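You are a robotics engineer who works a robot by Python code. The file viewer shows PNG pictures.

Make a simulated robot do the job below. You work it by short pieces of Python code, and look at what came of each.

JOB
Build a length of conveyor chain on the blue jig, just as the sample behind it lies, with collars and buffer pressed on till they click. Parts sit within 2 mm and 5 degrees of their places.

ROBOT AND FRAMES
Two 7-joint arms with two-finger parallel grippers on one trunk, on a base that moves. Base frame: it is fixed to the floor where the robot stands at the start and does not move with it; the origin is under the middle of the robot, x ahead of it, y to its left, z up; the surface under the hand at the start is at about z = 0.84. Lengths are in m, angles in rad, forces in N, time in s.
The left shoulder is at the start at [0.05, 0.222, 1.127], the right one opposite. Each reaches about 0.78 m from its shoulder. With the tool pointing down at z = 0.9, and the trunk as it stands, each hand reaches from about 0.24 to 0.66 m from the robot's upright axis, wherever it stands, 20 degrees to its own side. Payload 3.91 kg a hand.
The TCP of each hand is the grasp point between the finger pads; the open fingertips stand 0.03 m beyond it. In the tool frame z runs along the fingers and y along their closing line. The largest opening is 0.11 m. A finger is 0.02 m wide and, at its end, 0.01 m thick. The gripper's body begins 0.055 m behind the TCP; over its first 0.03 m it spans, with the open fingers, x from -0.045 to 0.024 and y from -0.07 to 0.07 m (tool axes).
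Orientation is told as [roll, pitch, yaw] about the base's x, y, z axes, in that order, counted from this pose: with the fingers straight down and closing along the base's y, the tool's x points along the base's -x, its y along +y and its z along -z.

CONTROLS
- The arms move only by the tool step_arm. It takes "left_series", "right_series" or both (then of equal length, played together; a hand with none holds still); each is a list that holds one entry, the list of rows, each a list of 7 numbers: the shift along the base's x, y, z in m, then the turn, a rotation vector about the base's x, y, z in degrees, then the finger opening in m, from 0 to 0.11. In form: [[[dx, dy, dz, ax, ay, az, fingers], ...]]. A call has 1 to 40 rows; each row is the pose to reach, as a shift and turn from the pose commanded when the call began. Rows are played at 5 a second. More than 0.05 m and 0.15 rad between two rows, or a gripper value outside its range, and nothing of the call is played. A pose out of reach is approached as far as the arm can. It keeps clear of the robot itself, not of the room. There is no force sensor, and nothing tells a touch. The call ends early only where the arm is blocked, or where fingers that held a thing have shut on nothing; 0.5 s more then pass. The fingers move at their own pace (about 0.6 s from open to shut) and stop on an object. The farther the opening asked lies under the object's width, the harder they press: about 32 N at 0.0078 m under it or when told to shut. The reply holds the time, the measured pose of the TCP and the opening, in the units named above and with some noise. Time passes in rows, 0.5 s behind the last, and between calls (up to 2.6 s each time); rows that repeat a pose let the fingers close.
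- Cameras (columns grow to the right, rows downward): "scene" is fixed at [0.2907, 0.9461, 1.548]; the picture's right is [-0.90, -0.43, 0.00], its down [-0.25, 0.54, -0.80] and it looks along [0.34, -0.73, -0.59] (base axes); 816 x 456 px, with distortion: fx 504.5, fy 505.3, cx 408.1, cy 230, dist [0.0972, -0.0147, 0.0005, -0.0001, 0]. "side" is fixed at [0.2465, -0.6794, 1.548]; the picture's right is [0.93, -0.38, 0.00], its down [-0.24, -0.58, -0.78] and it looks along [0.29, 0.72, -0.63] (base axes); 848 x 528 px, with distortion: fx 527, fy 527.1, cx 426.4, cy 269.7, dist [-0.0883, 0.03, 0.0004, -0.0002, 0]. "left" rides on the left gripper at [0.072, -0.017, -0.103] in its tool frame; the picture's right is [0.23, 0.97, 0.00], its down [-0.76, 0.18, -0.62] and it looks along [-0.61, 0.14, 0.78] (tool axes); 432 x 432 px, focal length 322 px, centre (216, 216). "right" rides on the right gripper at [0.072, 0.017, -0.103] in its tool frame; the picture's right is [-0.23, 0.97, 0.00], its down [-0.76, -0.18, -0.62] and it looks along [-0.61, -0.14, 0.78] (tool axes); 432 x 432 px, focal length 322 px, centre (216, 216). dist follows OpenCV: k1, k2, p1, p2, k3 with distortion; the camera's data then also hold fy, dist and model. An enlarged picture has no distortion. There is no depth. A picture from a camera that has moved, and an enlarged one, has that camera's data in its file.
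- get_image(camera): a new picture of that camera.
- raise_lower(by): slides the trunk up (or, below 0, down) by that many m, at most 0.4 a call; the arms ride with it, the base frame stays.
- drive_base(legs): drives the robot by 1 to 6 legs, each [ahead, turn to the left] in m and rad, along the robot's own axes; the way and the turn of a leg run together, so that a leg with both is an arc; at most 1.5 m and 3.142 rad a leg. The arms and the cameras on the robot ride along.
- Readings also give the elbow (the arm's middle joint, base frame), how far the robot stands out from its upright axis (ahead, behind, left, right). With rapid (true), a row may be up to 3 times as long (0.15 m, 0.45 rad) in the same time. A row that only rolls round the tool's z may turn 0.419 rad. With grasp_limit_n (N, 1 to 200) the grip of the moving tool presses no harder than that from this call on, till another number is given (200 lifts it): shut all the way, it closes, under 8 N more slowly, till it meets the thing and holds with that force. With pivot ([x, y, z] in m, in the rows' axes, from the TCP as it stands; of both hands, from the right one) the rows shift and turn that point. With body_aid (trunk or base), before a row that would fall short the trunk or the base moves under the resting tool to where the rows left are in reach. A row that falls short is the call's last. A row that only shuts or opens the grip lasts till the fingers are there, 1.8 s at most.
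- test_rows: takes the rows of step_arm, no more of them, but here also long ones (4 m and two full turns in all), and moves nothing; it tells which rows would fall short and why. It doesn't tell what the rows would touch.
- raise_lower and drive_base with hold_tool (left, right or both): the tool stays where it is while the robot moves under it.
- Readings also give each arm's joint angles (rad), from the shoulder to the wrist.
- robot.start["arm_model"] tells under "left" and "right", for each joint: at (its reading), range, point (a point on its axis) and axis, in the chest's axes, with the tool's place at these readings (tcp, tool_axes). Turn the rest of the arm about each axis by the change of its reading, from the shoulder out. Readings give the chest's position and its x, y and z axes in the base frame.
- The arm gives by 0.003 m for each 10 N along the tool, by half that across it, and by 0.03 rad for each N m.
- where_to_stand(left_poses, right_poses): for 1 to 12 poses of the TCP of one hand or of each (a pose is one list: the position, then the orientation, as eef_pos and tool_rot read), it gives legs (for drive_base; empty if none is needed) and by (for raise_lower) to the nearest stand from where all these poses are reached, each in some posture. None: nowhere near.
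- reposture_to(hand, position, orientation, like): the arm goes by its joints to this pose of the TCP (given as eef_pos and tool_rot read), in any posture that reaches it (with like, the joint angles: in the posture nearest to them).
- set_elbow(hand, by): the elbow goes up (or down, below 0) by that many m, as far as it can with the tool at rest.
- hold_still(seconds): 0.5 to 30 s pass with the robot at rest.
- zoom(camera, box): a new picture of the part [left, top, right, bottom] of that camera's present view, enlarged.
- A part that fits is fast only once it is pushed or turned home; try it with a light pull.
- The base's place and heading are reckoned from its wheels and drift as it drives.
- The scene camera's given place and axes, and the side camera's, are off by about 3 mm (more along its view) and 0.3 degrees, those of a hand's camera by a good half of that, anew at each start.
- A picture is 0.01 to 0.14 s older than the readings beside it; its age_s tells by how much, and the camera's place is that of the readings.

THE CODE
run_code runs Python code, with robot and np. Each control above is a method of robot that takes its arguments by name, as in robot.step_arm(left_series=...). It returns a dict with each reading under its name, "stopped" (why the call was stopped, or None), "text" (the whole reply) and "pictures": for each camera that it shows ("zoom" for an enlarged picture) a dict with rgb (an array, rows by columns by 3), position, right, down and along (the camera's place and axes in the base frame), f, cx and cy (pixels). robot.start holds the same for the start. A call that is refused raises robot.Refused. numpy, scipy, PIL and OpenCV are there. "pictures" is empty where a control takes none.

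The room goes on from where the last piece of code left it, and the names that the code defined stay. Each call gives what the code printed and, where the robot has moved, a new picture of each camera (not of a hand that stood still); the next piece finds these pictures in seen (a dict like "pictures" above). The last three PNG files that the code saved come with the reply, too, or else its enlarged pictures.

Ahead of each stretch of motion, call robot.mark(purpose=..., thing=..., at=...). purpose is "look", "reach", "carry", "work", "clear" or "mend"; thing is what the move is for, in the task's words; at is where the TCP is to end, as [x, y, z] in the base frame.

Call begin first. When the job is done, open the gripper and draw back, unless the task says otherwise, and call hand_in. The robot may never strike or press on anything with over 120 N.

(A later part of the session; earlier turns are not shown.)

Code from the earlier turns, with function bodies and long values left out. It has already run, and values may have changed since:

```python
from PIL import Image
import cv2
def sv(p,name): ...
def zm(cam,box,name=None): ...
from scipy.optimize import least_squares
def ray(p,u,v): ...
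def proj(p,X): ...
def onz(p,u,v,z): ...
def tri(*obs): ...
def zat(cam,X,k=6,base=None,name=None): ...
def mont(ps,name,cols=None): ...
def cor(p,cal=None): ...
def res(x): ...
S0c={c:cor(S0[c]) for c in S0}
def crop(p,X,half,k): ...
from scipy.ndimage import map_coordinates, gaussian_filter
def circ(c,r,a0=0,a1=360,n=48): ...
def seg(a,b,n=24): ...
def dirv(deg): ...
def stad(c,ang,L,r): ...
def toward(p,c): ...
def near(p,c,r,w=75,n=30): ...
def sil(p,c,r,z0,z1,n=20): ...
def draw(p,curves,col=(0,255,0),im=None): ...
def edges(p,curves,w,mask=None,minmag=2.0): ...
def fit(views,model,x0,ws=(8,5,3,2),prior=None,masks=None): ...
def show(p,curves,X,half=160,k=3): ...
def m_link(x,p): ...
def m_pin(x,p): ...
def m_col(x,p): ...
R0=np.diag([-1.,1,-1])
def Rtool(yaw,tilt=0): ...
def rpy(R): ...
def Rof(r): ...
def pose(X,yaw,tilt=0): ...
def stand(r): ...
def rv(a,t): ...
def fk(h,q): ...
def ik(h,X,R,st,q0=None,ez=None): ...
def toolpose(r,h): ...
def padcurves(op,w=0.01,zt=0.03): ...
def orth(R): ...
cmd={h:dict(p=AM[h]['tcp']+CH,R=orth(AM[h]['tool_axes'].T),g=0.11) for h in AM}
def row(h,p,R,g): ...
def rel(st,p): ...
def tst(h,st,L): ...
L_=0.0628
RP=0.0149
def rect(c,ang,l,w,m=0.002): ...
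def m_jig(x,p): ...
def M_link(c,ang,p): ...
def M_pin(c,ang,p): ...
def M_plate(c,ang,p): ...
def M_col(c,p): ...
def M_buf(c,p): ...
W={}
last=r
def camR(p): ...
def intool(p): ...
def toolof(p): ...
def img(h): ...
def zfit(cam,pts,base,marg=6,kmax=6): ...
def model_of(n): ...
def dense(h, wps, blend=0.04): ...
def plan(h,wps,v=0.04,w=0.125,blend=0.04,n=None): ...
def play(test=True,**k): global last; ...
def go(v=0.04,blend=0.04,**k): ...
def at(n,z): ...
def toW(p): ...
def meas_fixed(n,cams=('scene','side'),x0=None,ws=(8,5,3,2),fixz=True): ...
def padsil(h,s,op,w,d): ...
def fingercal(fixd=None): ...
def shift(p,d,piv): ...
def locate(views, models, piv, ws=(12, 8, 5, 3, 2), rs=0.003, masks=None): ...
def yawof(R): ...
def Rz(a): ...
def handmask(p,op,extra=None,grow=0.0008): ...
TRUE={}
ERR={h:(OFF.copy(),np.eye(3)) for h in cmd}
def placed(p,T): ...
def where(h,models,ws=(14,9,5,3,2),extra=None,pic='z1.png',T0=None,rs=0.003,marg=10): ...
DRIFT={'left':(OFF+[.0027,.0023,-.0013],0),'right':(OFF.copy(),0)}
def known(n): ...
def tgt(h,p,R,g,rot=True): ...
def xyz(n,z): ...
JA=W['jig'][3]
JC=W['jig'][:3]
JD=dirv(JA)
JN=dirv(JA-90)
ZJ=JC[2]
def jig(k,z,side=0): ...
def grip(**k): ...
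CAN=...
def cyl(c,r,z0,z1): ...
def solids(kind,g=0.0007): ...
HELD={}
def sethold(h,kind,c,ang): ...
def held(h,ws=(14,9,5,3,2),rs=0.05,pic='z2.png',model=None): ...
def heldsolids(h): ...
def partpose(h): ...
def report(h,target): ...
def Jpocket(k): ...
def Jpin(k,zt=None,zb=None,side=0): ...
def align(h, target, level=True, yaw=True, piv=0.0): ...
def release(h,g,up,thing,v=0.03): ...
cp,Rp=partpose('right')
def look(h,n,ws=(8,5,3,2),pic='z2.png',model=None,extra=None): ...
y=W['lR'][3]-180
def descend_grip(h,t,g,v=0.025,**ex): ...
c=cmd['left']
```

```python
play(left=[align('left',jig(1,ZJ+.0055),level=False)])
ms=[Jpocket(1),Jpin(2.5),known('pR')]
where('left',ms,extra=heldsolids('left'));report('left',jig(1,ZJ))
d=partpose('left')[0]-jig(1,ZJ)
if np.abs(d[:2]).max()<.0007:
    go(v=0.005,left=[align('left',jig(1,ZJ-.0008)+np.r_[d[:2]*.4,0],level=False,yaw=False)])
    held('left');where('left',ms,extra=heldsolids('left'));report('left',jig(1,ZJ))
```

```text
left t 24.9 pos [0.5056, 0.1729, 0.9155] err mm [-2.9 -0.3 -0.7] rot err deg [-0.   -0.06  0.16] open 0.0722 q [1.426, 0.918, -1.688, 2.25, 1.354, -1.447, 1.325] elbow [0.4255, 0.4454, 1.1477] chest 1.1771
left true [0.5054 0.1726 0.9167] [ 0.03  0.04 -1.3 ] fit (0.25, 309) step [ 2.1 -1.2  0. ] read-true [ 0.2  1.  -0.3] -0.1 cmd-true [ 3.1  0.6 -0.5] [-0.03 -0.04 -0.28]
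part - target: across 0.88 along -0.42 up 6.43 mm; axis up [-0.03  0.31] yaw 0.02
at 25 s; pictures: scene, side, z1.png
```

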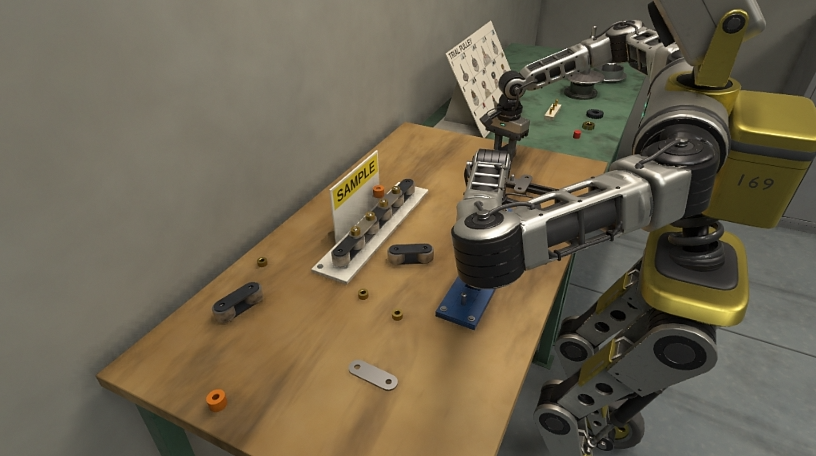

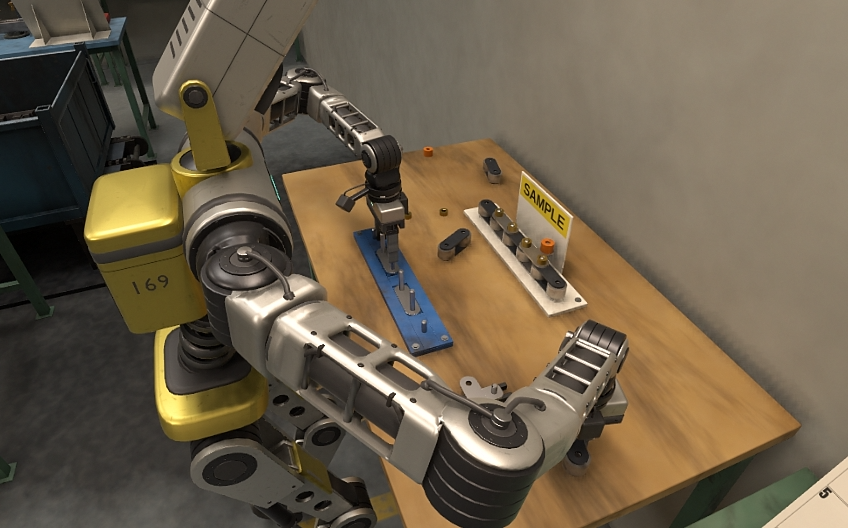

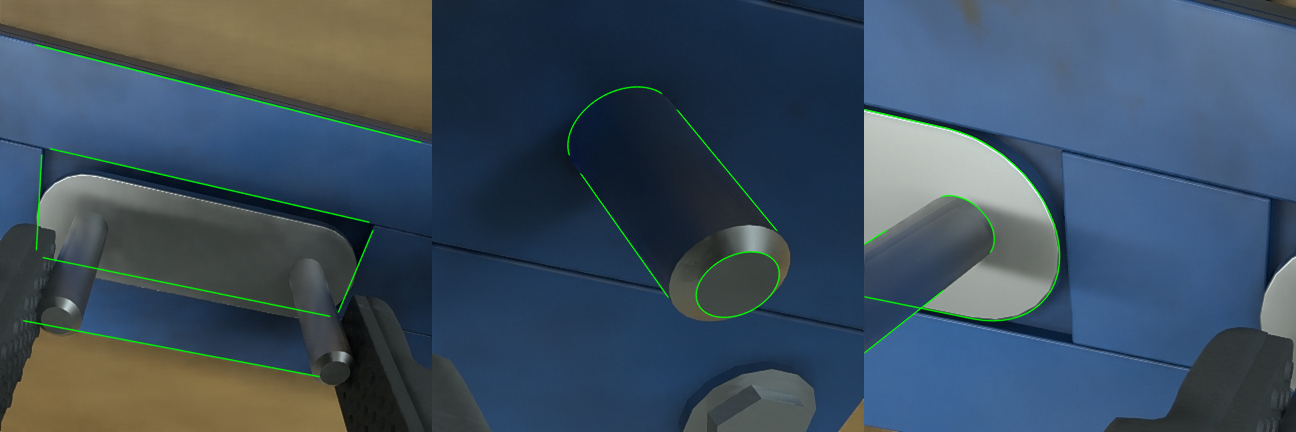

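```python
a_=align('left',jig(1,ZJ+.005),level=False,yaw=False)
dz=lambda a,z:(a[0]+[0,0,z],a[1],a[2])
play(left=[a_,dz(a_,-.002),dz(a_,-.0056)])
held('left');where('left',ms,extra=heldsolids('left'));report('left',jig(1,ZJ))
```

```text
left t 25.9 pos [0.5058, 0.1735, 0.9123] err mm [-1.8 -0.2  3.1] rot err deg [ 0.63 -0.19  0.27] open 0.0722 q [1.419, 0.915, -1.695, 2.246, 1.34, -1.45, 1.33] elbow [0.4255, 0.4456, 1.1444] chest 1.1773
left held pin [ 0.49 -0.17 55.67] moved [ 0.06 -0.18 -0.23] [-0.3  -0.02 -0.01] (0.22, 263)
left true [0.5045 0.1734 0.9136] [ 0.63 -0.02 -1.27] fit (0.26, 289) step [-1.7  1.4 -0. ] read-true [ 1.8 -0.4 -0.3] -0.06 cmd-true [ 3.1  0.3 -4.5] [-0.62  0.03 -0.31]
part - target: across 0.00 along 1.07 up 3.55 mm; axis up [-0.09 -0.59] yaw 0.05
at 26 s; pictures: scene, left, side, z2.png, z1.png
```

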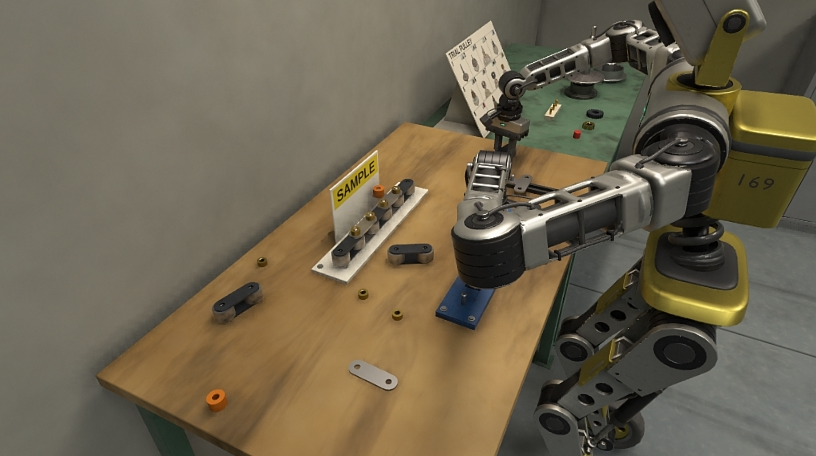

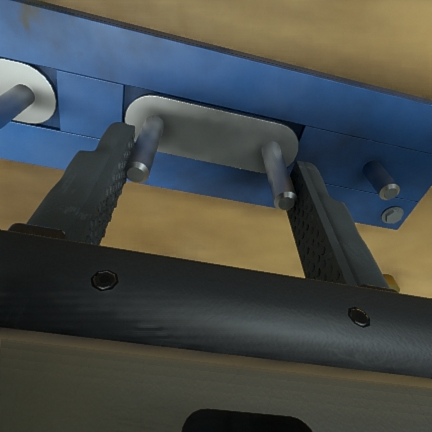

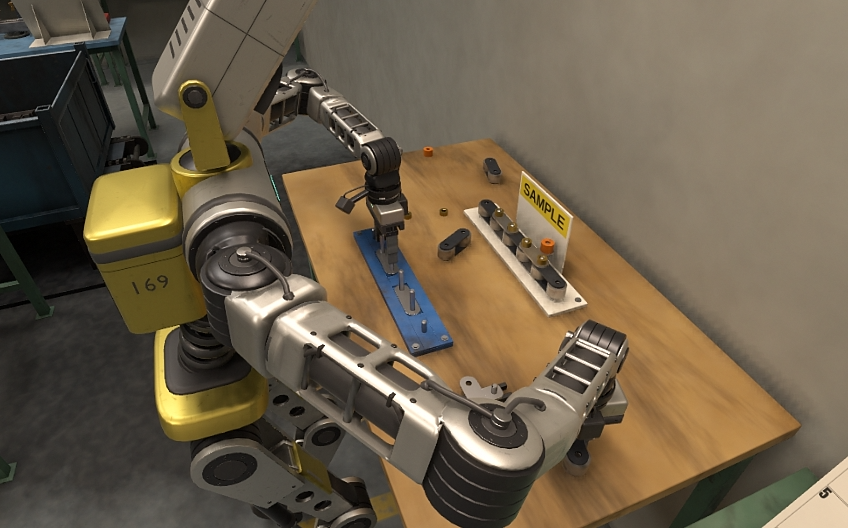

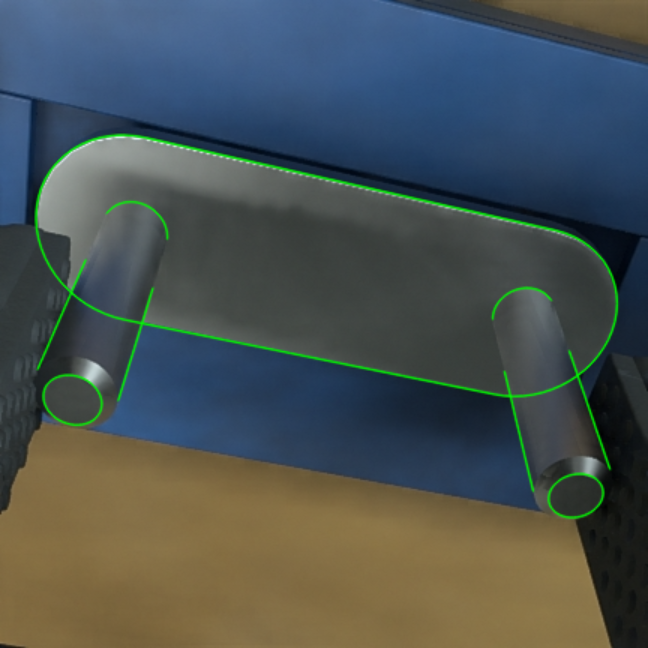

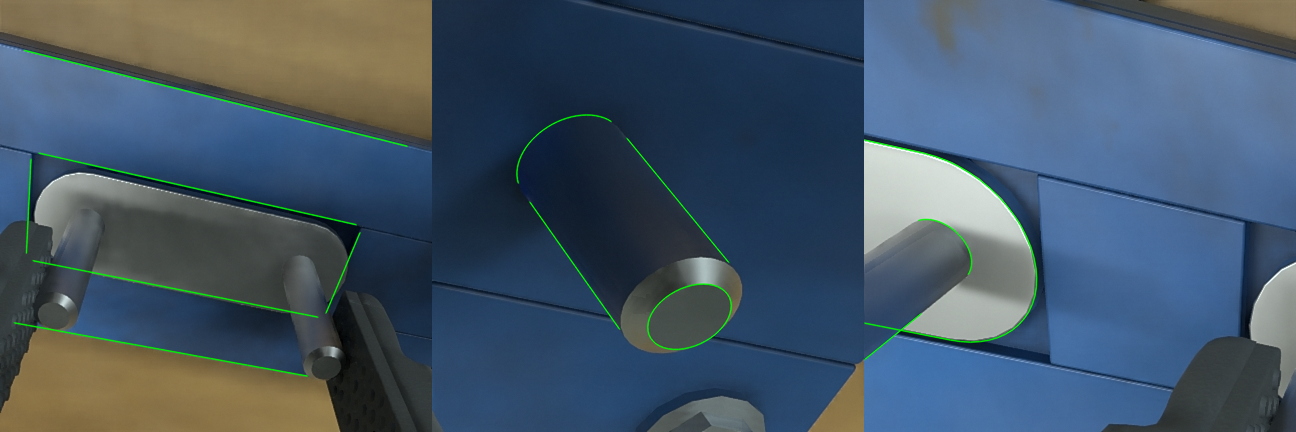

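```python
c=cmd['left'];mv=lambda c,d:(c['p']+np.array(d),c['R'],c['g']);UP=np.array([0,0,1.])
play(left=[mv(c,UP*.003-JD*.0004),mv(c,UP*.003-JD*.0009),mv(c,UP*.0015-JD*.0009),mv(c,-JD*.0008)])
held('left');where('left',ms,extra=heldsolids('left'));report('left',jig(1,ZJ))
```

```text
left t 27.0 pos [0.5068, 0.1743, 0.91] err mm [-0.8  1.4  0.8] rot err deg [-0.17 -0.11  0.21] open 0.0722 q [1.419, 0.918, -1.712, 2.244, 1.333, -1.422, 1.325] elbow [0.4243, 0.4463, 1.147] chest 1.1784
left held pin [ 0.49 -0.05 55.54] moved [-0.   -0.12 -0.13] [-0.17  0.03 -0.03] (0.16, 254)
left true [0.5044 0.1731 0.9101] [-0.14 -0.04 -1.31] fit (0.26, 292) step [-0.5 -0.3 -1.2] read-true [ 2.3 -0.1  1. ] -0.05 cmd-true [ 3.3 -0.2 -0.9] [ 0.14  0.04 -0.28]
part - target: across -0.15 along 0.11 up 0.14 mm; axis up [-0.13  0.01] yaw 0.05
at 27 s; pictures: scene, left, side, z2.png, z1.png
```

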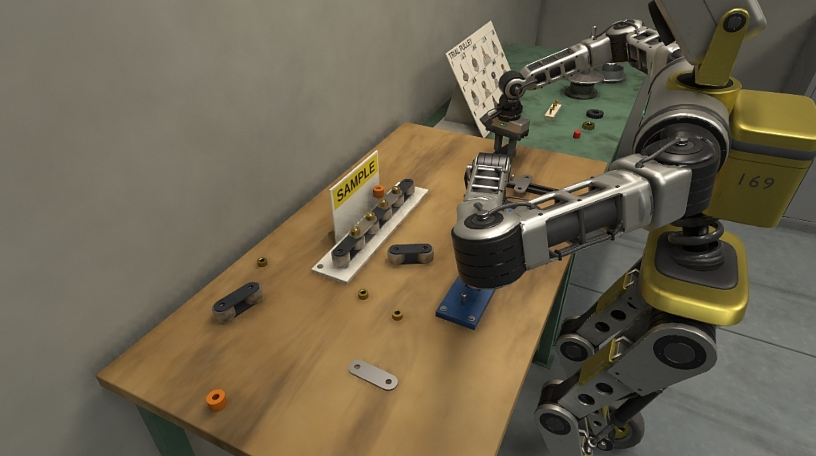

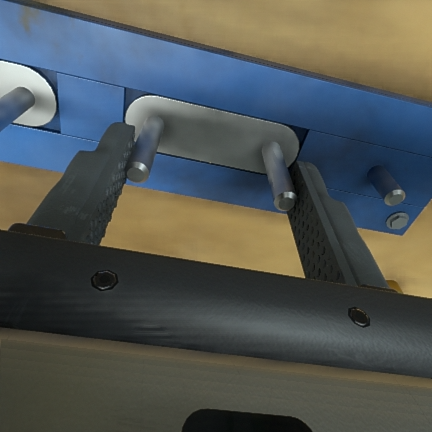

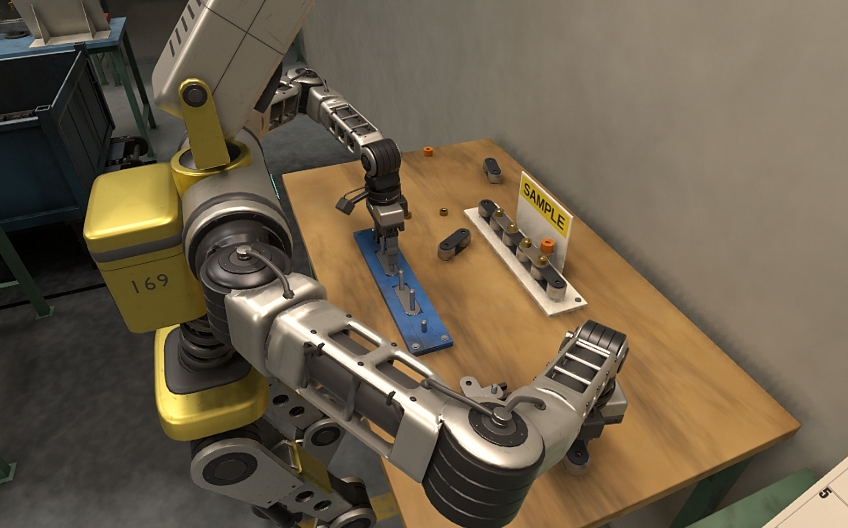

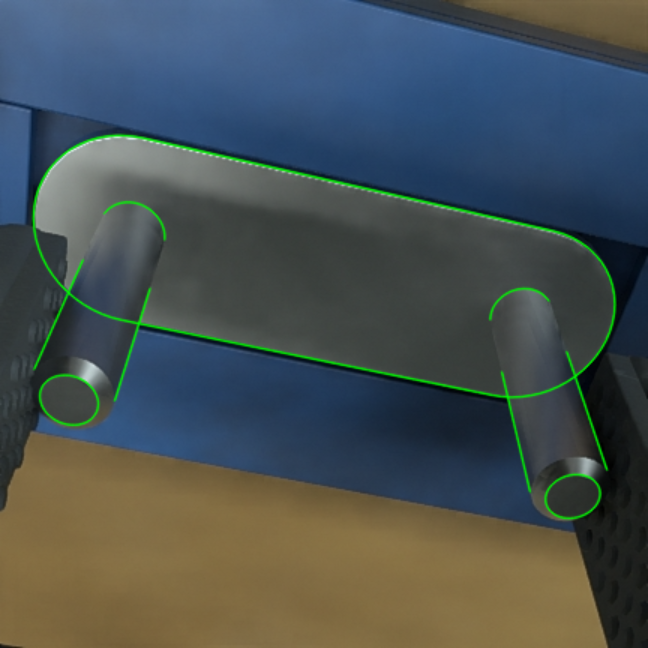

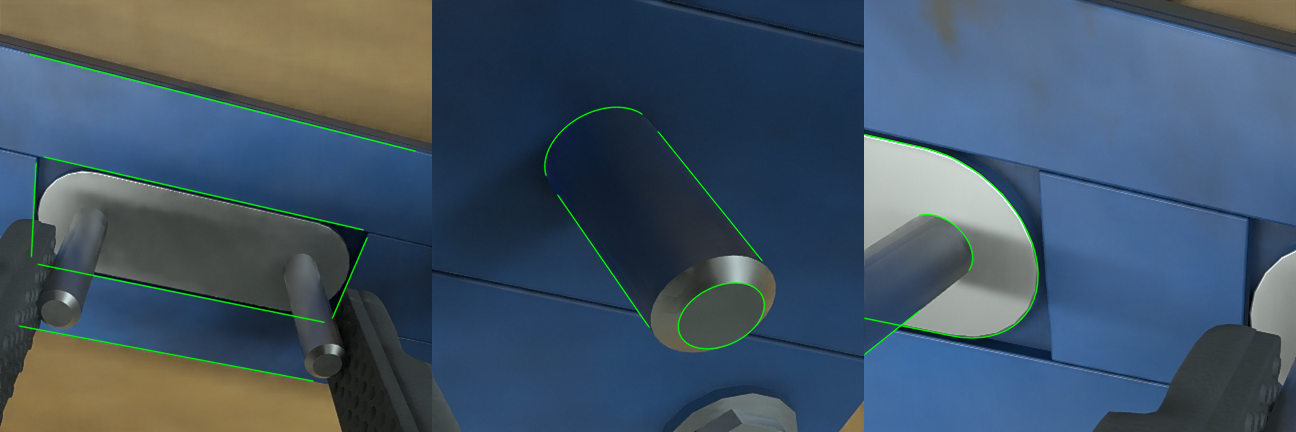

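```python
cp,Rp=partpose('left');W['pL']=np.r_[cp,JA]
release('left',.086,.045,'left pin plate')
where('left',ms,pic=None);W['pL']=look('left','pL',pic=None);EJ={'left':np.array([.0033,.0002,-.0003]),'right':np.array([.0024,-.0002,-.0002])}
y=W['lM'][3]
ERR['left']=(np.array([.004,.0002,-.0003]),Rz(-.1))
robot.mark(purpose='reach',thing='middle inner link',at=tgt('left',xyz('lM',.873),R0,0)[0].tolist())
go(left=[tgt('left',xyz('lM',.955),Rtool(y-2),.052),tgt('left',xyz('lM',.917),Rtool(y),.052)])
def LinkEnd(c,ang,s):
    def m(q):
        h=np.array(c)+s*dirv(ang)*L_/2;a=ang+(0 if s>0 else 180)
        return [circ(h,.0053),circ(h,RP,a-90,a+90,30),circ(h-[0,0,.0045],.0188,a-100,a+100,30)]
    return m
def Hole(c,r=.0053): return lambda q:[circ(c,r,n=72)]
c=W['lM'][:3]
where('left',[known('lM')],pic='z3.png')
where('left',[Hole(c+s*dirv(y)*L_/2) for s in(1,-1)],ws=(8,5,3,2),pic='z1.png',rs=.001)
p=cor(zat('scene',W['lR'][:3],base=S0c['scene']));T=TRUE['right']
q=crop(p,W['lR'][:3]-[0,0,.01],90,5);Image.fromarray(draw(q,[c@T[1].T+T[0] for c in padcurves(.0315)]+stad(W['lR'][:3],W['lR'][3],L_,RP))).save('z2.png')
```

```text
left t 28.6 pos [0.506, 0.1735, 0.9537] err mm [-1.6  0.6 -0.5] rot err deg [-0.17 -0.11  0.21] open 0.0861 q [1.501, 0.935, -1.632, 2.281, 1.463, -1.506, 1.325] elbow [0.4232, 0.4504, 1.1637] chest 1.1784
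left true [0.5037 0.1732 0.9542] [-0.07  0.09 -1.3 ] fit (0.26, 454) step [ 1.2 -1.6  0.9] read-true [1.1 1.5 0.1] 0.01 cmd-true [ 3.9 -0.3 -0. ] [ 0.06 -0.09 -0.29]
pL [ 0.5038  0.1726  0.8545 88.9176] (0.22, 328) across/along/up from jig centre [-0.22 62.68  0.1 ]
left t 30.6 pos [0.6648, 0.1762, 0.9181] err mm [-1.3  0.5  1.4] rot err deg [0.04 0.28 0.11] open 0.0521 q [1.45, 0.665, -1.627, 1.573, 1.478, -1.443, 1.428] elbow [0.4749, 0.3892, 1.148] chest 1.1772
left true [0.6621 0.1735 0.9239] [ 1.14  2.08 32.54] fit (0.34, 176) step [-1.2  0.1  6.2] read-true [ 2.3  1.4 -6.1] -3.11 cmd-true [ 4.   2.2 -7.2] [ 0.09 -2.37 -3.35]
left true [0.6606 0.1735 0.9264] [ 0.11  0.32 32.5 ] fit (0.09, 68) step [-1.5  0.   2.5] read-true [ 3.8  1.4 -8.6] -3.12 cmd-true [ 5.5  2.2 -9.7] [ 0.07 -0.33 -3.34]
at 31 s; pictures: scene, left, side, z3.png, z1.png, z2.png
```

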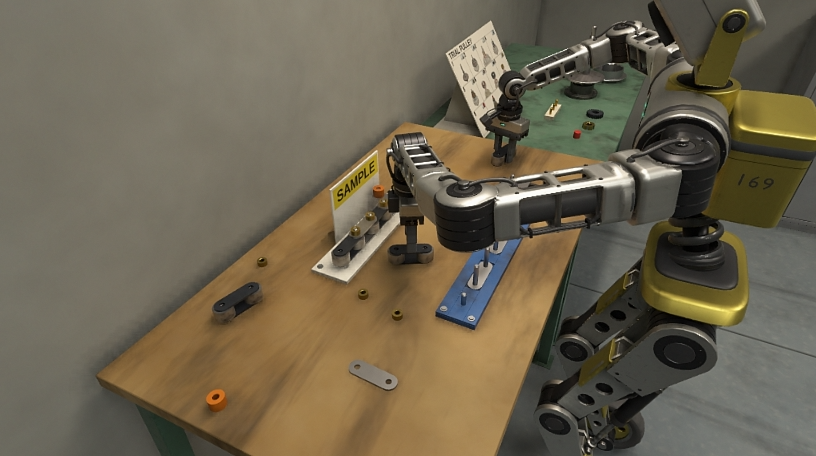

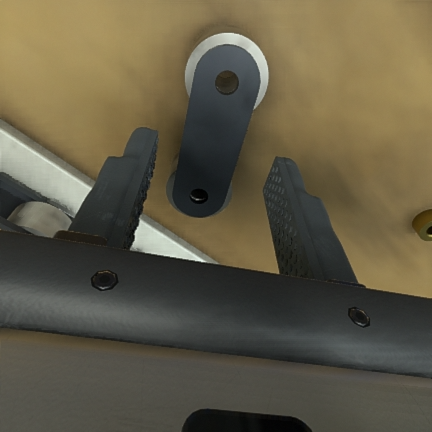

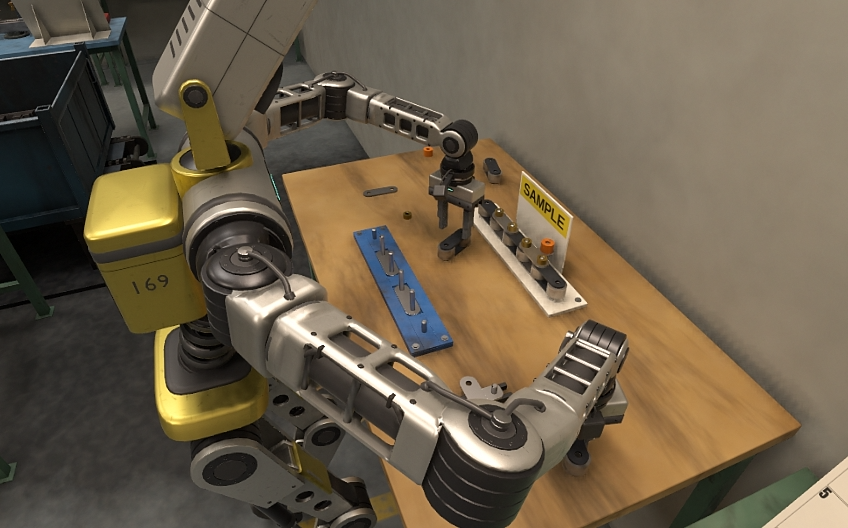

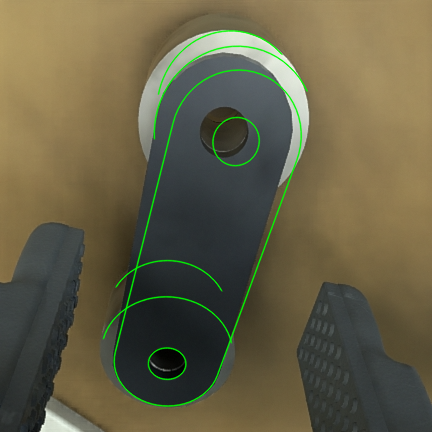

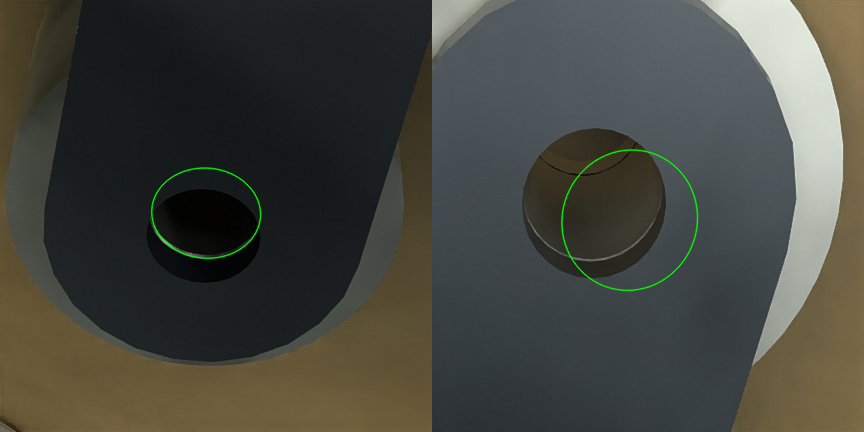

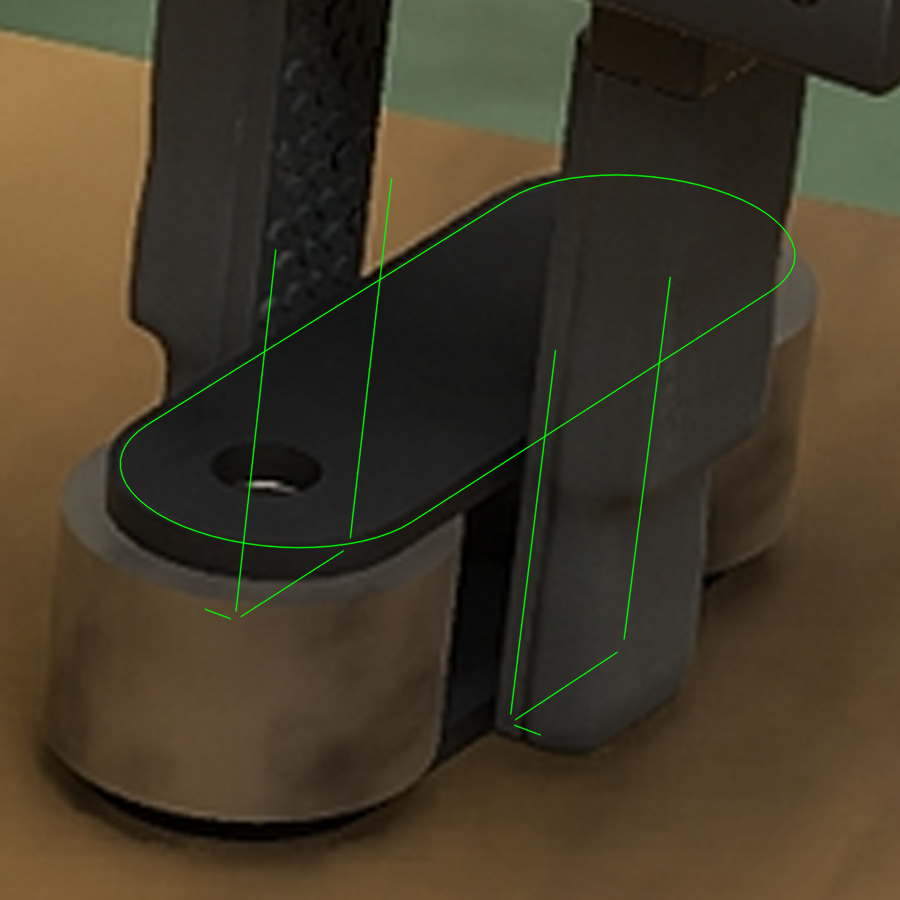

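```python
def coarse(views,models,masks,rng=0.005,st=0.0004):
    g=np.arange(-rng,rng+1e-9,st);D=np.array([[a,b,0] for a in g for b in g]);sc=np.zeros(len(D))
    for i,(p,m) in enumerate(zip(views,models)):
        cs=m(p);X=np.vstack(cs);N=[]
        for cu in cs:
            t=np.gradient(proj(p,cu),axis=0);t/=np.linalg.norm(t,axis=1)[:,None]+1e-9;N.append(np.c_[-t[:,1],t[:,0]])
        N=np.vstack(N);ppm=p['f']/np.linalg.norm(X.mean(0)-p['position']);sg=max(1,ppm*st*.6)
        I=np.sqrt(np.asarray(p['rgb'],float)+5)*20;H,Wd=I.shape[:2]
        gx=gaussian_filter(I,(sg,sg,0),order=(0,1,0))*sg;gy=gaussian_filter(I,(sg,sg,0),order=(1,0,0))*sg
        uv=proj(p,(X[None]-D[:,None]).reshape(-1,3));ok=(uv[:,0]>0)&(uv[:,0]<Wd-1)&(uv[:,1]>0)&(uv[:,1]<H-1)
        if masks is not None: ok&=masks[i](uv)
        u=np.clip(np.round(uv[:,0]).astype(int),0,Wd-1);v=np.clip(np.round(uv[:,1]).astype(int),0,H-1);Nn=np.tile(N,(len(D),1))
        s=np.linalg.norm(gx[v,u]*Nn[:,:1]+gy[v,u]*Nn[:,1:],axis=1);sc+=(np.tanh(s/12)*ok).reshape(len(D),-1).sum(1)
    return D[sc.argmax()]
def locate(views,models,piv,ws=(8,5,3,2),rs=0.003,masks=None,rng=0.005):
    d=np.zeros(6)
    if rng: d[:3]=coarse(views,models,masks,rng)
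    for p in views: edges(p,[],1)
    for w in ws:
        CU=[m(shift(p,d,piv)) for p,m in zip(views,models)]
        E=[edges(shift(p,d,piv),cu,w,None if masks is None else masks[i],minmag=1.5) for i,(p,cu) in enumerate(zip(views,CU))]
        def rr(d):
            o=[]
            for p,cs,Ep in zip(views,CU,E):
                q=shift(p,d,piv);o+=[((proj(q,cu)-e)*n).sum(1)*ok for cu,(e,n,ok) in zip(cs,Ep)]
            return np.concatenate(o+[np.tile(d[3:]/rs/6,36)])
        s_=least_squares(rr,d,loss='cauchy',f_scale=max(.5,w/5),x_scale=1e-3);d=s_.x
    f=s_.fun[:-108];f=f[f!=0];return d,(round(float(np.median(np.abs(f))),2),len(f),len(s_.fun)-108)
def runs(X,ok):
    out=[];cur=[]
    for x,o in zip(X,ok):
        if o: cur.append(x)
        else:
            if len(cur)>2: out.append(np.array(cur))
            cur=[]
    if len(cur)>2: out.append(np.array(cur))
    return out
def vis(q,curves,occ):
    hs=[cv2.convexHull(proj(q,X).astype(np.float32)) for X in occ];out=[]
    for cu in curves:
        uv=proj(q,cu);out+=runs(cu,[all(cv2.pointPolygonTest(h,(float(u),float(v)),False)<0 for h in hs) for u,v in uv])
    return out
def M_link2(c,ang,q,rp=RP,rh=.0053,rr=.0188,d1=.0045,L=L_):
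    c=np.array(c,float);hs=[c+s*dirv(ang)*L/2 for s in(1,-1)]
    occ=[np.vstack([cyl(h,rp+.0006,c[2]-.004,c[2]) for h in hs])]
    return stad(c,ang,L,rp)+[circ(h,rh) for h in hs]+vis(q,[circ(h-[0,0,d1],rr,n=60) for h in hs],occ)
def known(n):
    if n in('lM','lR','lL'): return lambda q:M_link2(W[n][:3],W[n][3],q)
    return lambda q:model_of(n)(W[n],q)
CAN['link']=lambda q:M_link2(np.zeros(3),90,q)
def part_of(m,c,r):
    def f(q):
        o=[]
        for cu in m(q): o+=runs(cu,np.linalg.norm((cu-c)[:,:2],axis=1)<r)
        return o
    return f
def guess(h): return (cmd[h]['p']-ERR[h][0],ERR[h][1].T@cmd[h]['R'])
_where=where
def where(h,models,ws=(8,5,3,2),T0=None,**k): return _where(h,models,ws=ws,T0=guess(h) if T0 is None else T0,**k)
def ends(n): return [part_of(known(n),W[n][:3]+s*dirv(W[n][3])*L_/2,.022) for s in(1,-1)]
ERR['left']=(np.array([.004,.0002,-.0003]),Rz(-.1))
where('left',[known('lM')],pic='z3.png')
where('left',ends('lM'),pic='z1.png')
where('left',ends('lM')+[known('colA')],pic='z1.png')
T=TRUE['left'];ims=[]
for cam in('scene','side'):
    p=cor(zat(cam,W['lM'][:3]+[0,0,.02],base=S0c[cam]));q=crop(p,W['lM'][:3]+[0,0,.02],110,3.5);ims.append(draw(q,[c@T[1].T+T[0] for c in padcurves(.0538,.0098)]+stad(W['lM'][:3],W['lM'][3],L_,RP)))
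mont(ims,'z2.png')
```

```text
left true [0.6615 0.1769 0.9182] [-0.01 -0.12 29.43] fit (0.24, 260, 278) step [-0.6  1.4  1.2] read-true [ 2.9 -2.  -0.4] -0.04 cmd-true [ 4.6 -1.2 -1.5] [-0.05  0.11 -0.26]
left true [0.6615 0.1768 0.9182] [-0.01 -0.18 29.41] fit (0.24, 238, 254) step [-0.  -0.1 -0.1] read-true [ 2.9 -1.9 -0.3] -0.03 cmd-true [ 4.6 -1.1 -1.5] [-0.08  0.16 -0.25]
left true [0.6615 0.1768 0.9181] [-0.01 -0.2  29.41] fit (0.24, 237, 396) step [-0. -0. -0.] read-true [ 2.9 -1.9 -0.3] -0.02 cmd-true [ 4.6 -1.1 -1.4] [-0.09  0.18 -0.24]
at 31 s; pictures: z3.png, z1.png, z2.png
```

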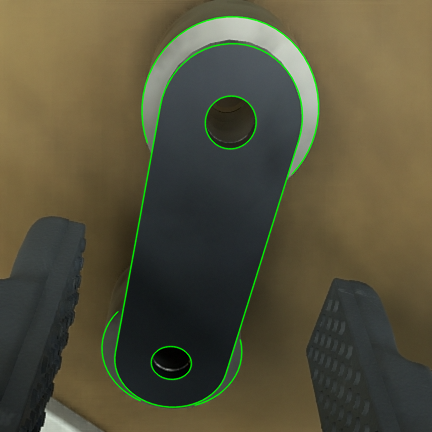

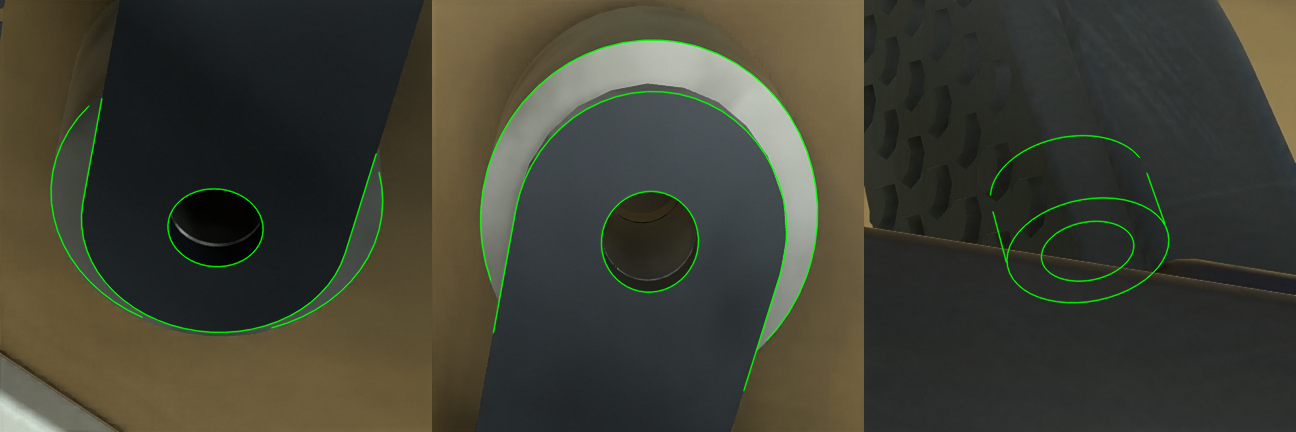

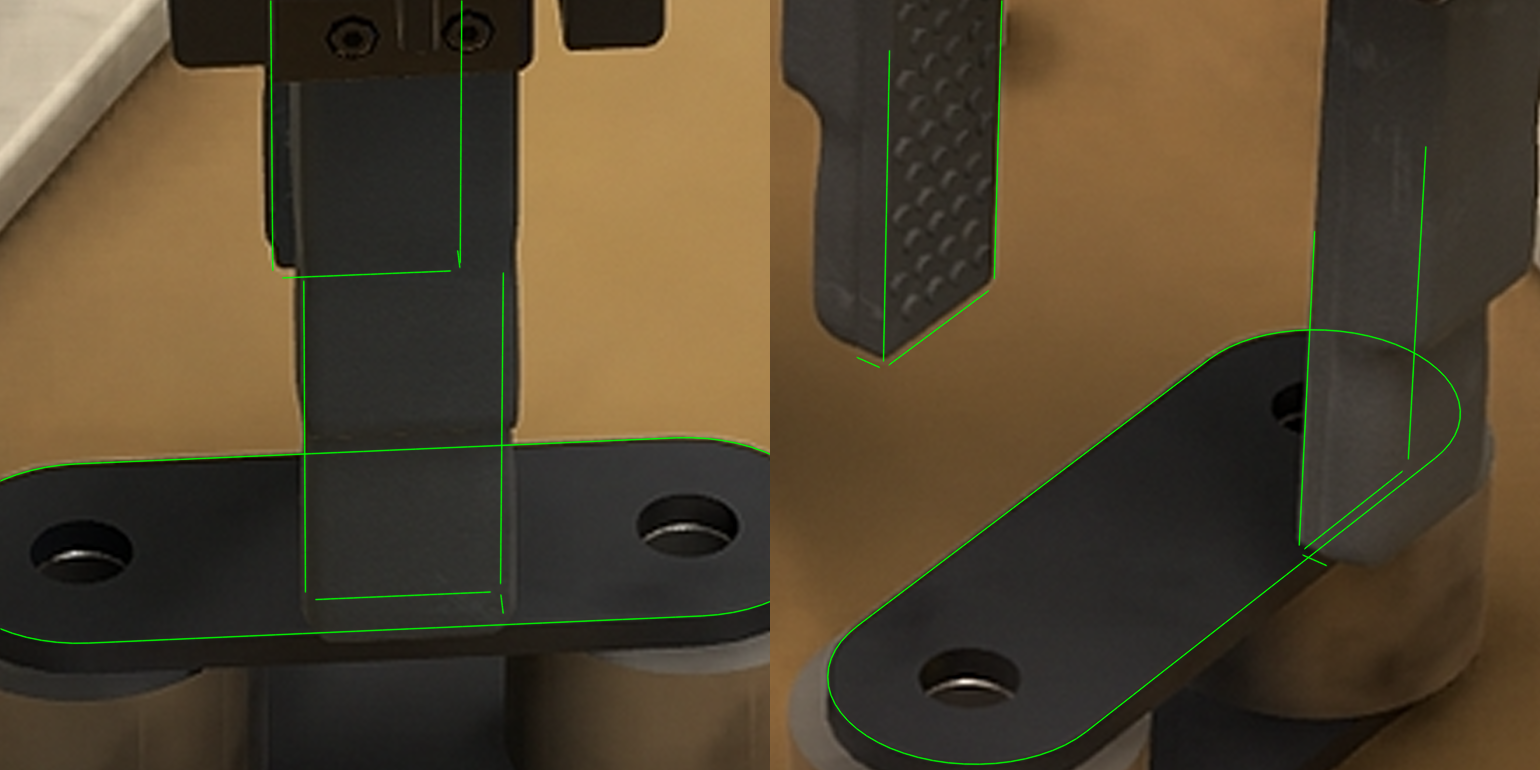

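```python
y=W['lM'][3]
descend_grip('left',tgt('left',xyz('lM',.8725),Rtool(y),.052),0.02)
TRUE['left']=(xyz('lM',.8725),Rtool(y));sethold('left','link',W['lM'][:3],W['lM'][3])
held('right',ws=(8,5,3,2),rs=0.004,pic='z3.png')
def hold_pose(h,target,yaw,tilt=0):
    R=Rtool(yaw,tilt);return tgt(h,np.array(target)-R@HELD[h][1],R,cmd[h]['g'])
ERR['right']=(EJ['right'],np.eye(3));ZP=ZJ+.0492;ZL=ZJ+.0322
robot.mark(purpose='carry',thing='right inner link',at=hold_pose('right',jig(-2,ZL),JA-180)[0].tolist())
c=cmd['right'];e=hold_pose('right',jig(-2.25,ZP+.032+.010,.034),JA-180)
go(right=[(np.r_[c['p'][:2],e[0][2]+.005],c['R'],c['g']),e],blend=.05);
```

```text
left t 32.1 pos [0.6657, 0.1741, 0.871] err mm [-1.  -0.2 -0.1] rot err deg [0.04 0.28 0.25] open 0.0296 q [1.379, 0.635, -1.676, 1.518, 1.429, -1.349, 1.415] elbow [0.4739, 0.3815, 1.1285] chest 1.1776
right held link [ 0.02  0.15 -2.94] moved [-0.15 -0.03 -2.96] [-0.12  0.    0.01] (0.25, 127, 268)
right t 35.7 pos [0.5344, -0.0309, 0.9433] err mm [-2.   1.3  0.8] rot err deg [-0.18 -0.17 -0.23] open 0.0298 q [1.564, 0.387, -1.709, 1.953, -1.63, 1.445, 0.023] elbow [0.5129, -0.3144, 1.1713] chest 1.1764
at 36 s; pictures: scene, right, left, side, z3.png
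```

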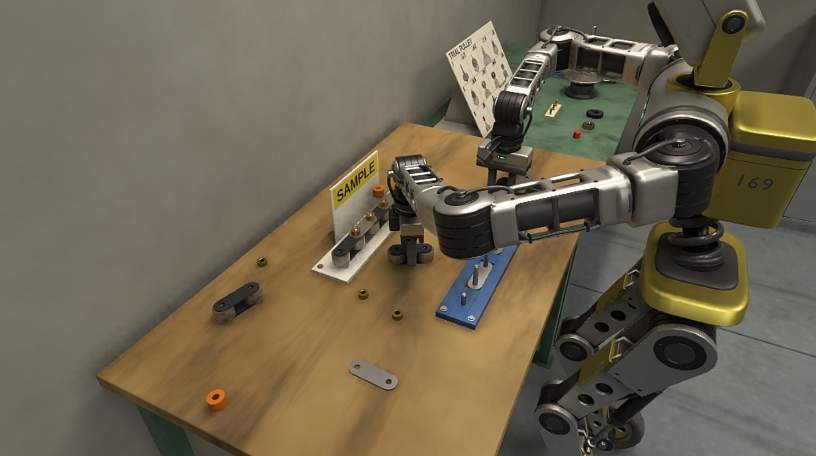

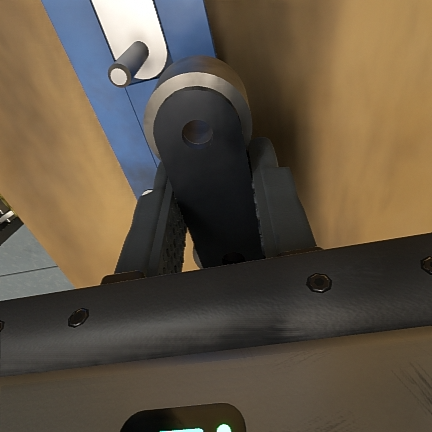

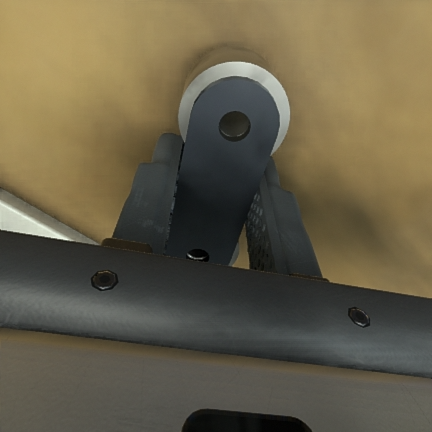

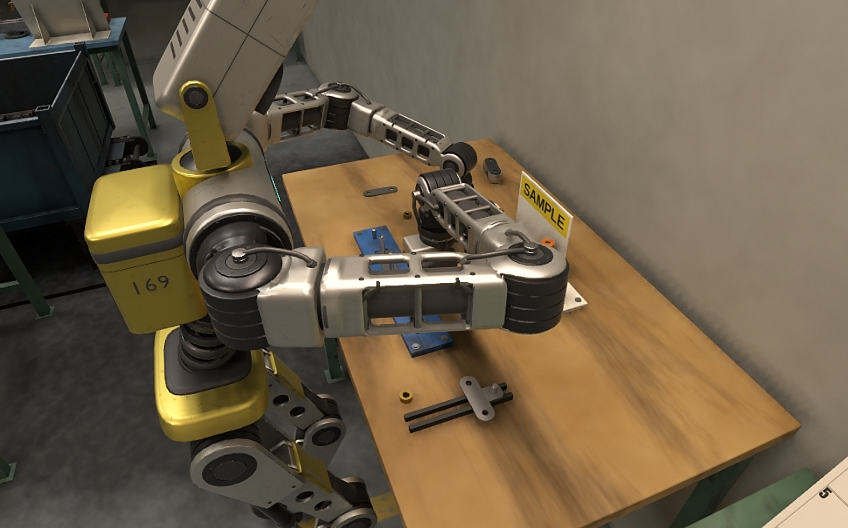

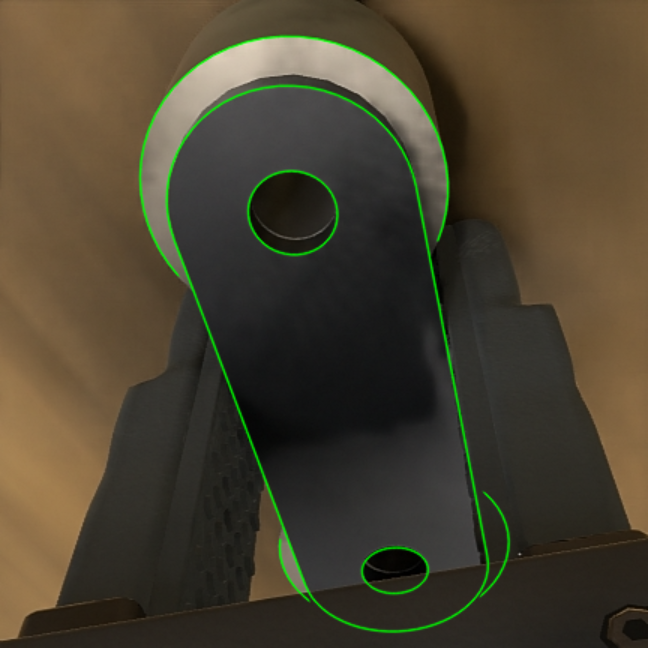

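```python
def pinpos(n,s,z): return np.r_[(W[n][:3]+s*dirv(W[n][3])*L_/2)[:2],z]
def Ppin(n,s,zb=None,base=True):
    zb=W[n][2] if zb is None else zb;zt=W[n][2]+.049
    return lambda q:[circ(pinpos(n,s,zt),.0034)]+([near(q,pinpos(n,s,zb),.005)] if base else [])+sil(q,pinpos(n,s,zb),.005,zb+.002,zt-.003)
def Pplate(n,k0,k1):
    def m(q):
        occ=[cyl(pinpos(n,s,0),.0056,ZJ,ZP) for s in(1,-1)]
        return vis(q,stad(W[n][:3],W[n][3],L_,RP)+[seg(jig(k0,ZJ,s*.0395),jig(k1,ZJ,s*.0395),50) for s in(1,-1)],occ)
    return m
held('right',ws=(5,3,2),rs=0.004,pic='z3.png')
where('right',[Ppin('pR',-1),Pplate('pR',-3.1,-1)],extra=heldsolids('right'));report('right',jig(-2,ZL))
```

```text
right held link [ 0.04  0.13 -2.9 ] moved [ 0.01 -0.01  0.05] [-0.06 -0.02  0.02] (0.23, 126, 268)
right true [ 0.5327 -0.0312  0.9436] [  0.17  -0.1  -91.14] fit (0.23, 209, 306) step [-1.2  0.8  0.9] read-true [3.5 0.3 1. ] -0.19 cmd-true [ 3.6 -1.  -1.1] [0.1  0.16 0.04]
part - target: across 32.75 along -14.95 up 59.88 mm; axis up [-0.15 -0.08] yaw -0.07
at 36 s; pictures: z3.png, z1.png
```

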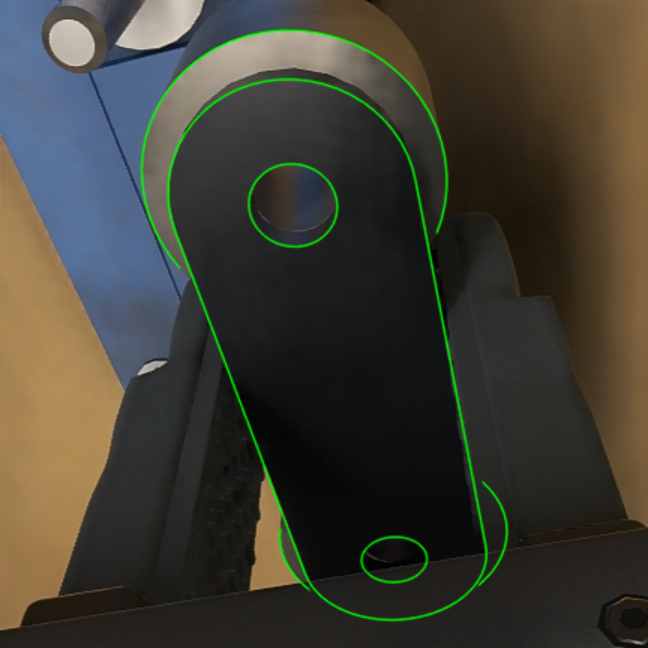

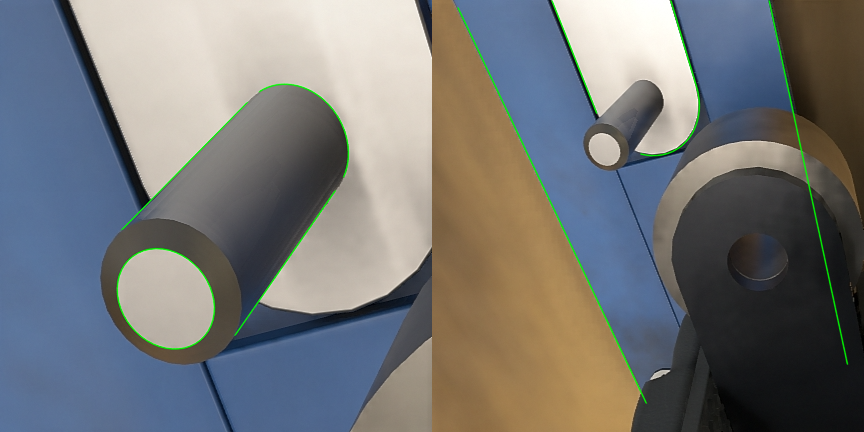

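```python
def over_down(h,target,drop,v=0.02,step=0.004,**k):
    a=align(h,target,**k);rows=plan(h,[a],v=v);n=int(np.ceil(drop/step))
    return play(**{h:rows+[dz(a,-drop*(i+1)/n) for i in range(n)]})
over_down('right',jig(-2,ZP+.032+.007),.014,level=False)
def Jedges(k0,k1): return lambda q:[seg(jig(k0,ZJ,s*.0395),jig(k1,ZJ,s*.0395),50) for s in(1,-1)]
held('right',ws=(5,3,2),rs=0.004,pic='z3.png')
```

```text
right t 37.4 pos [0.5027, -0.0152, 0.9257] err mm [-1.2  1.4  1.1] rot err deg [-0.12 -0.11  0.16] open 0.0298 q [1.525, 0.33, -1.74, 2.018, -1.691, 1.426, 0.145] elbow [0.5187, -0.3002, 1.1608] chest 1.1764
right held link [-0.    0.08 -2.69] moved [0.05 0.04 0.21] [-0.07 -0.02  0.04] (0.23, 126, 268)
at 37 s; pictures: scene, right, side, z3.png
```

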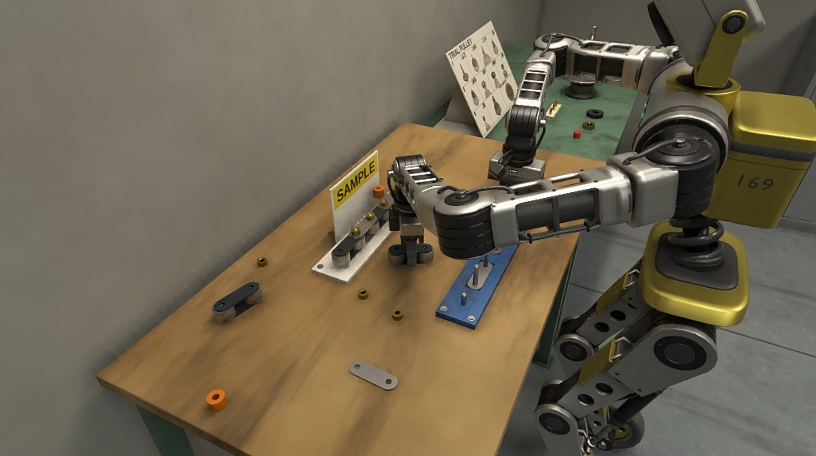

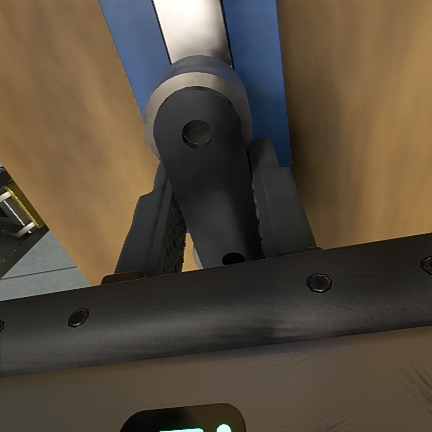

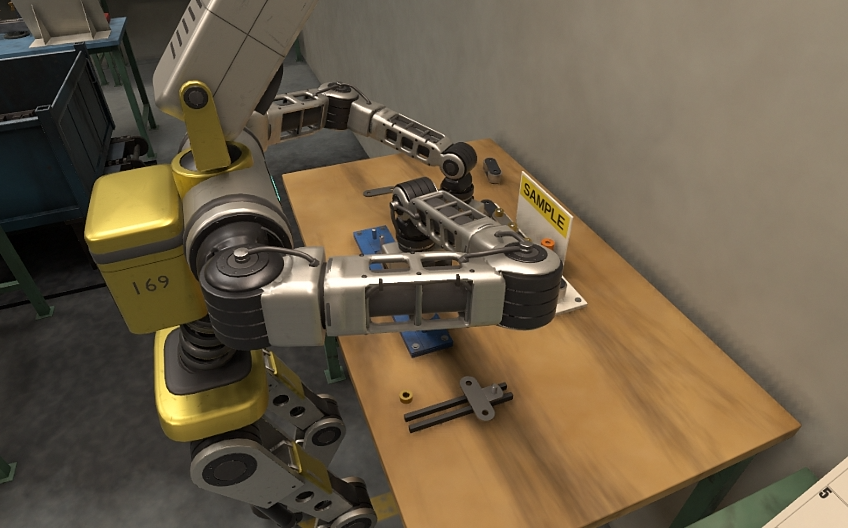

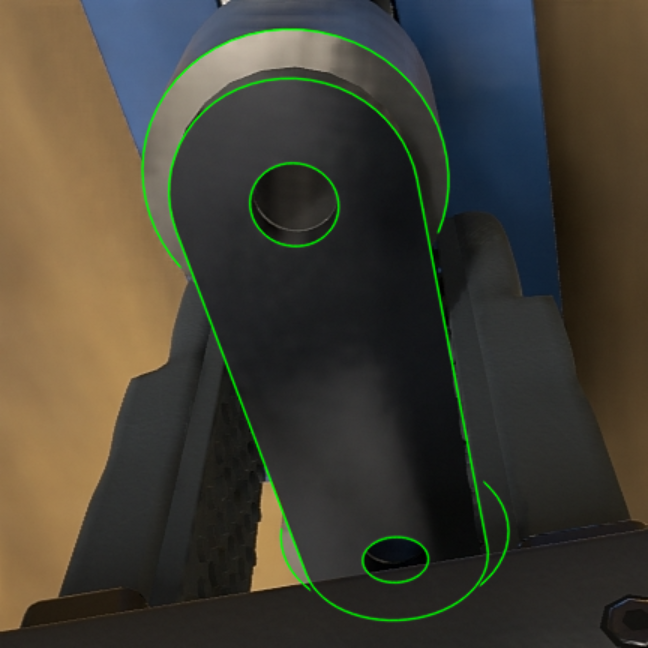

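```python
def down(h,d,v=0.008):
    r=go(v=v,**{h:[mv(cmd[h],-UP*d)]});return (r[h+'_eef_pos'][2]-cmd[h]['p'][2])*1e3
e=down('right',.023)
if e<3: down('right',.019)
held('right',ws=(5,3,2),rs=0.004,pic='z3.png')
```

```text
right t 38.7 pos [0.5014, -0.0155, 0.9025] err mm [-2.5  1.1  0.9] rot err deg [ 0.11 -0.06  0.1 ] open 0.0298 q [1.482, 0.326, -1.778, 1.997, -1.749, 1.391, 0.141] elbow [0.5178, -0.3008, 1.1481] chest 1.1764
right t 39.8 pos [0.503, -0.0162, 0.8845] err mm [-0.9  0.4  1.9] rot err deg [ 0.11 -0.06  0.1 ] open 0.0298 q [1.449, 0.319, -1.806, 1.974, -1.789, 1.367, 0.136] elbow [0.5181, -0.2965, 1.1361] chest 1.1765
right held link [ 0.06  0.11 -2.83] moved [-0.02 -0.07 -0.14] [-0.08  0.   -0.03] (0.23, 118, 268)
at 40 s; pictures: scene, right, side, z3.png
```

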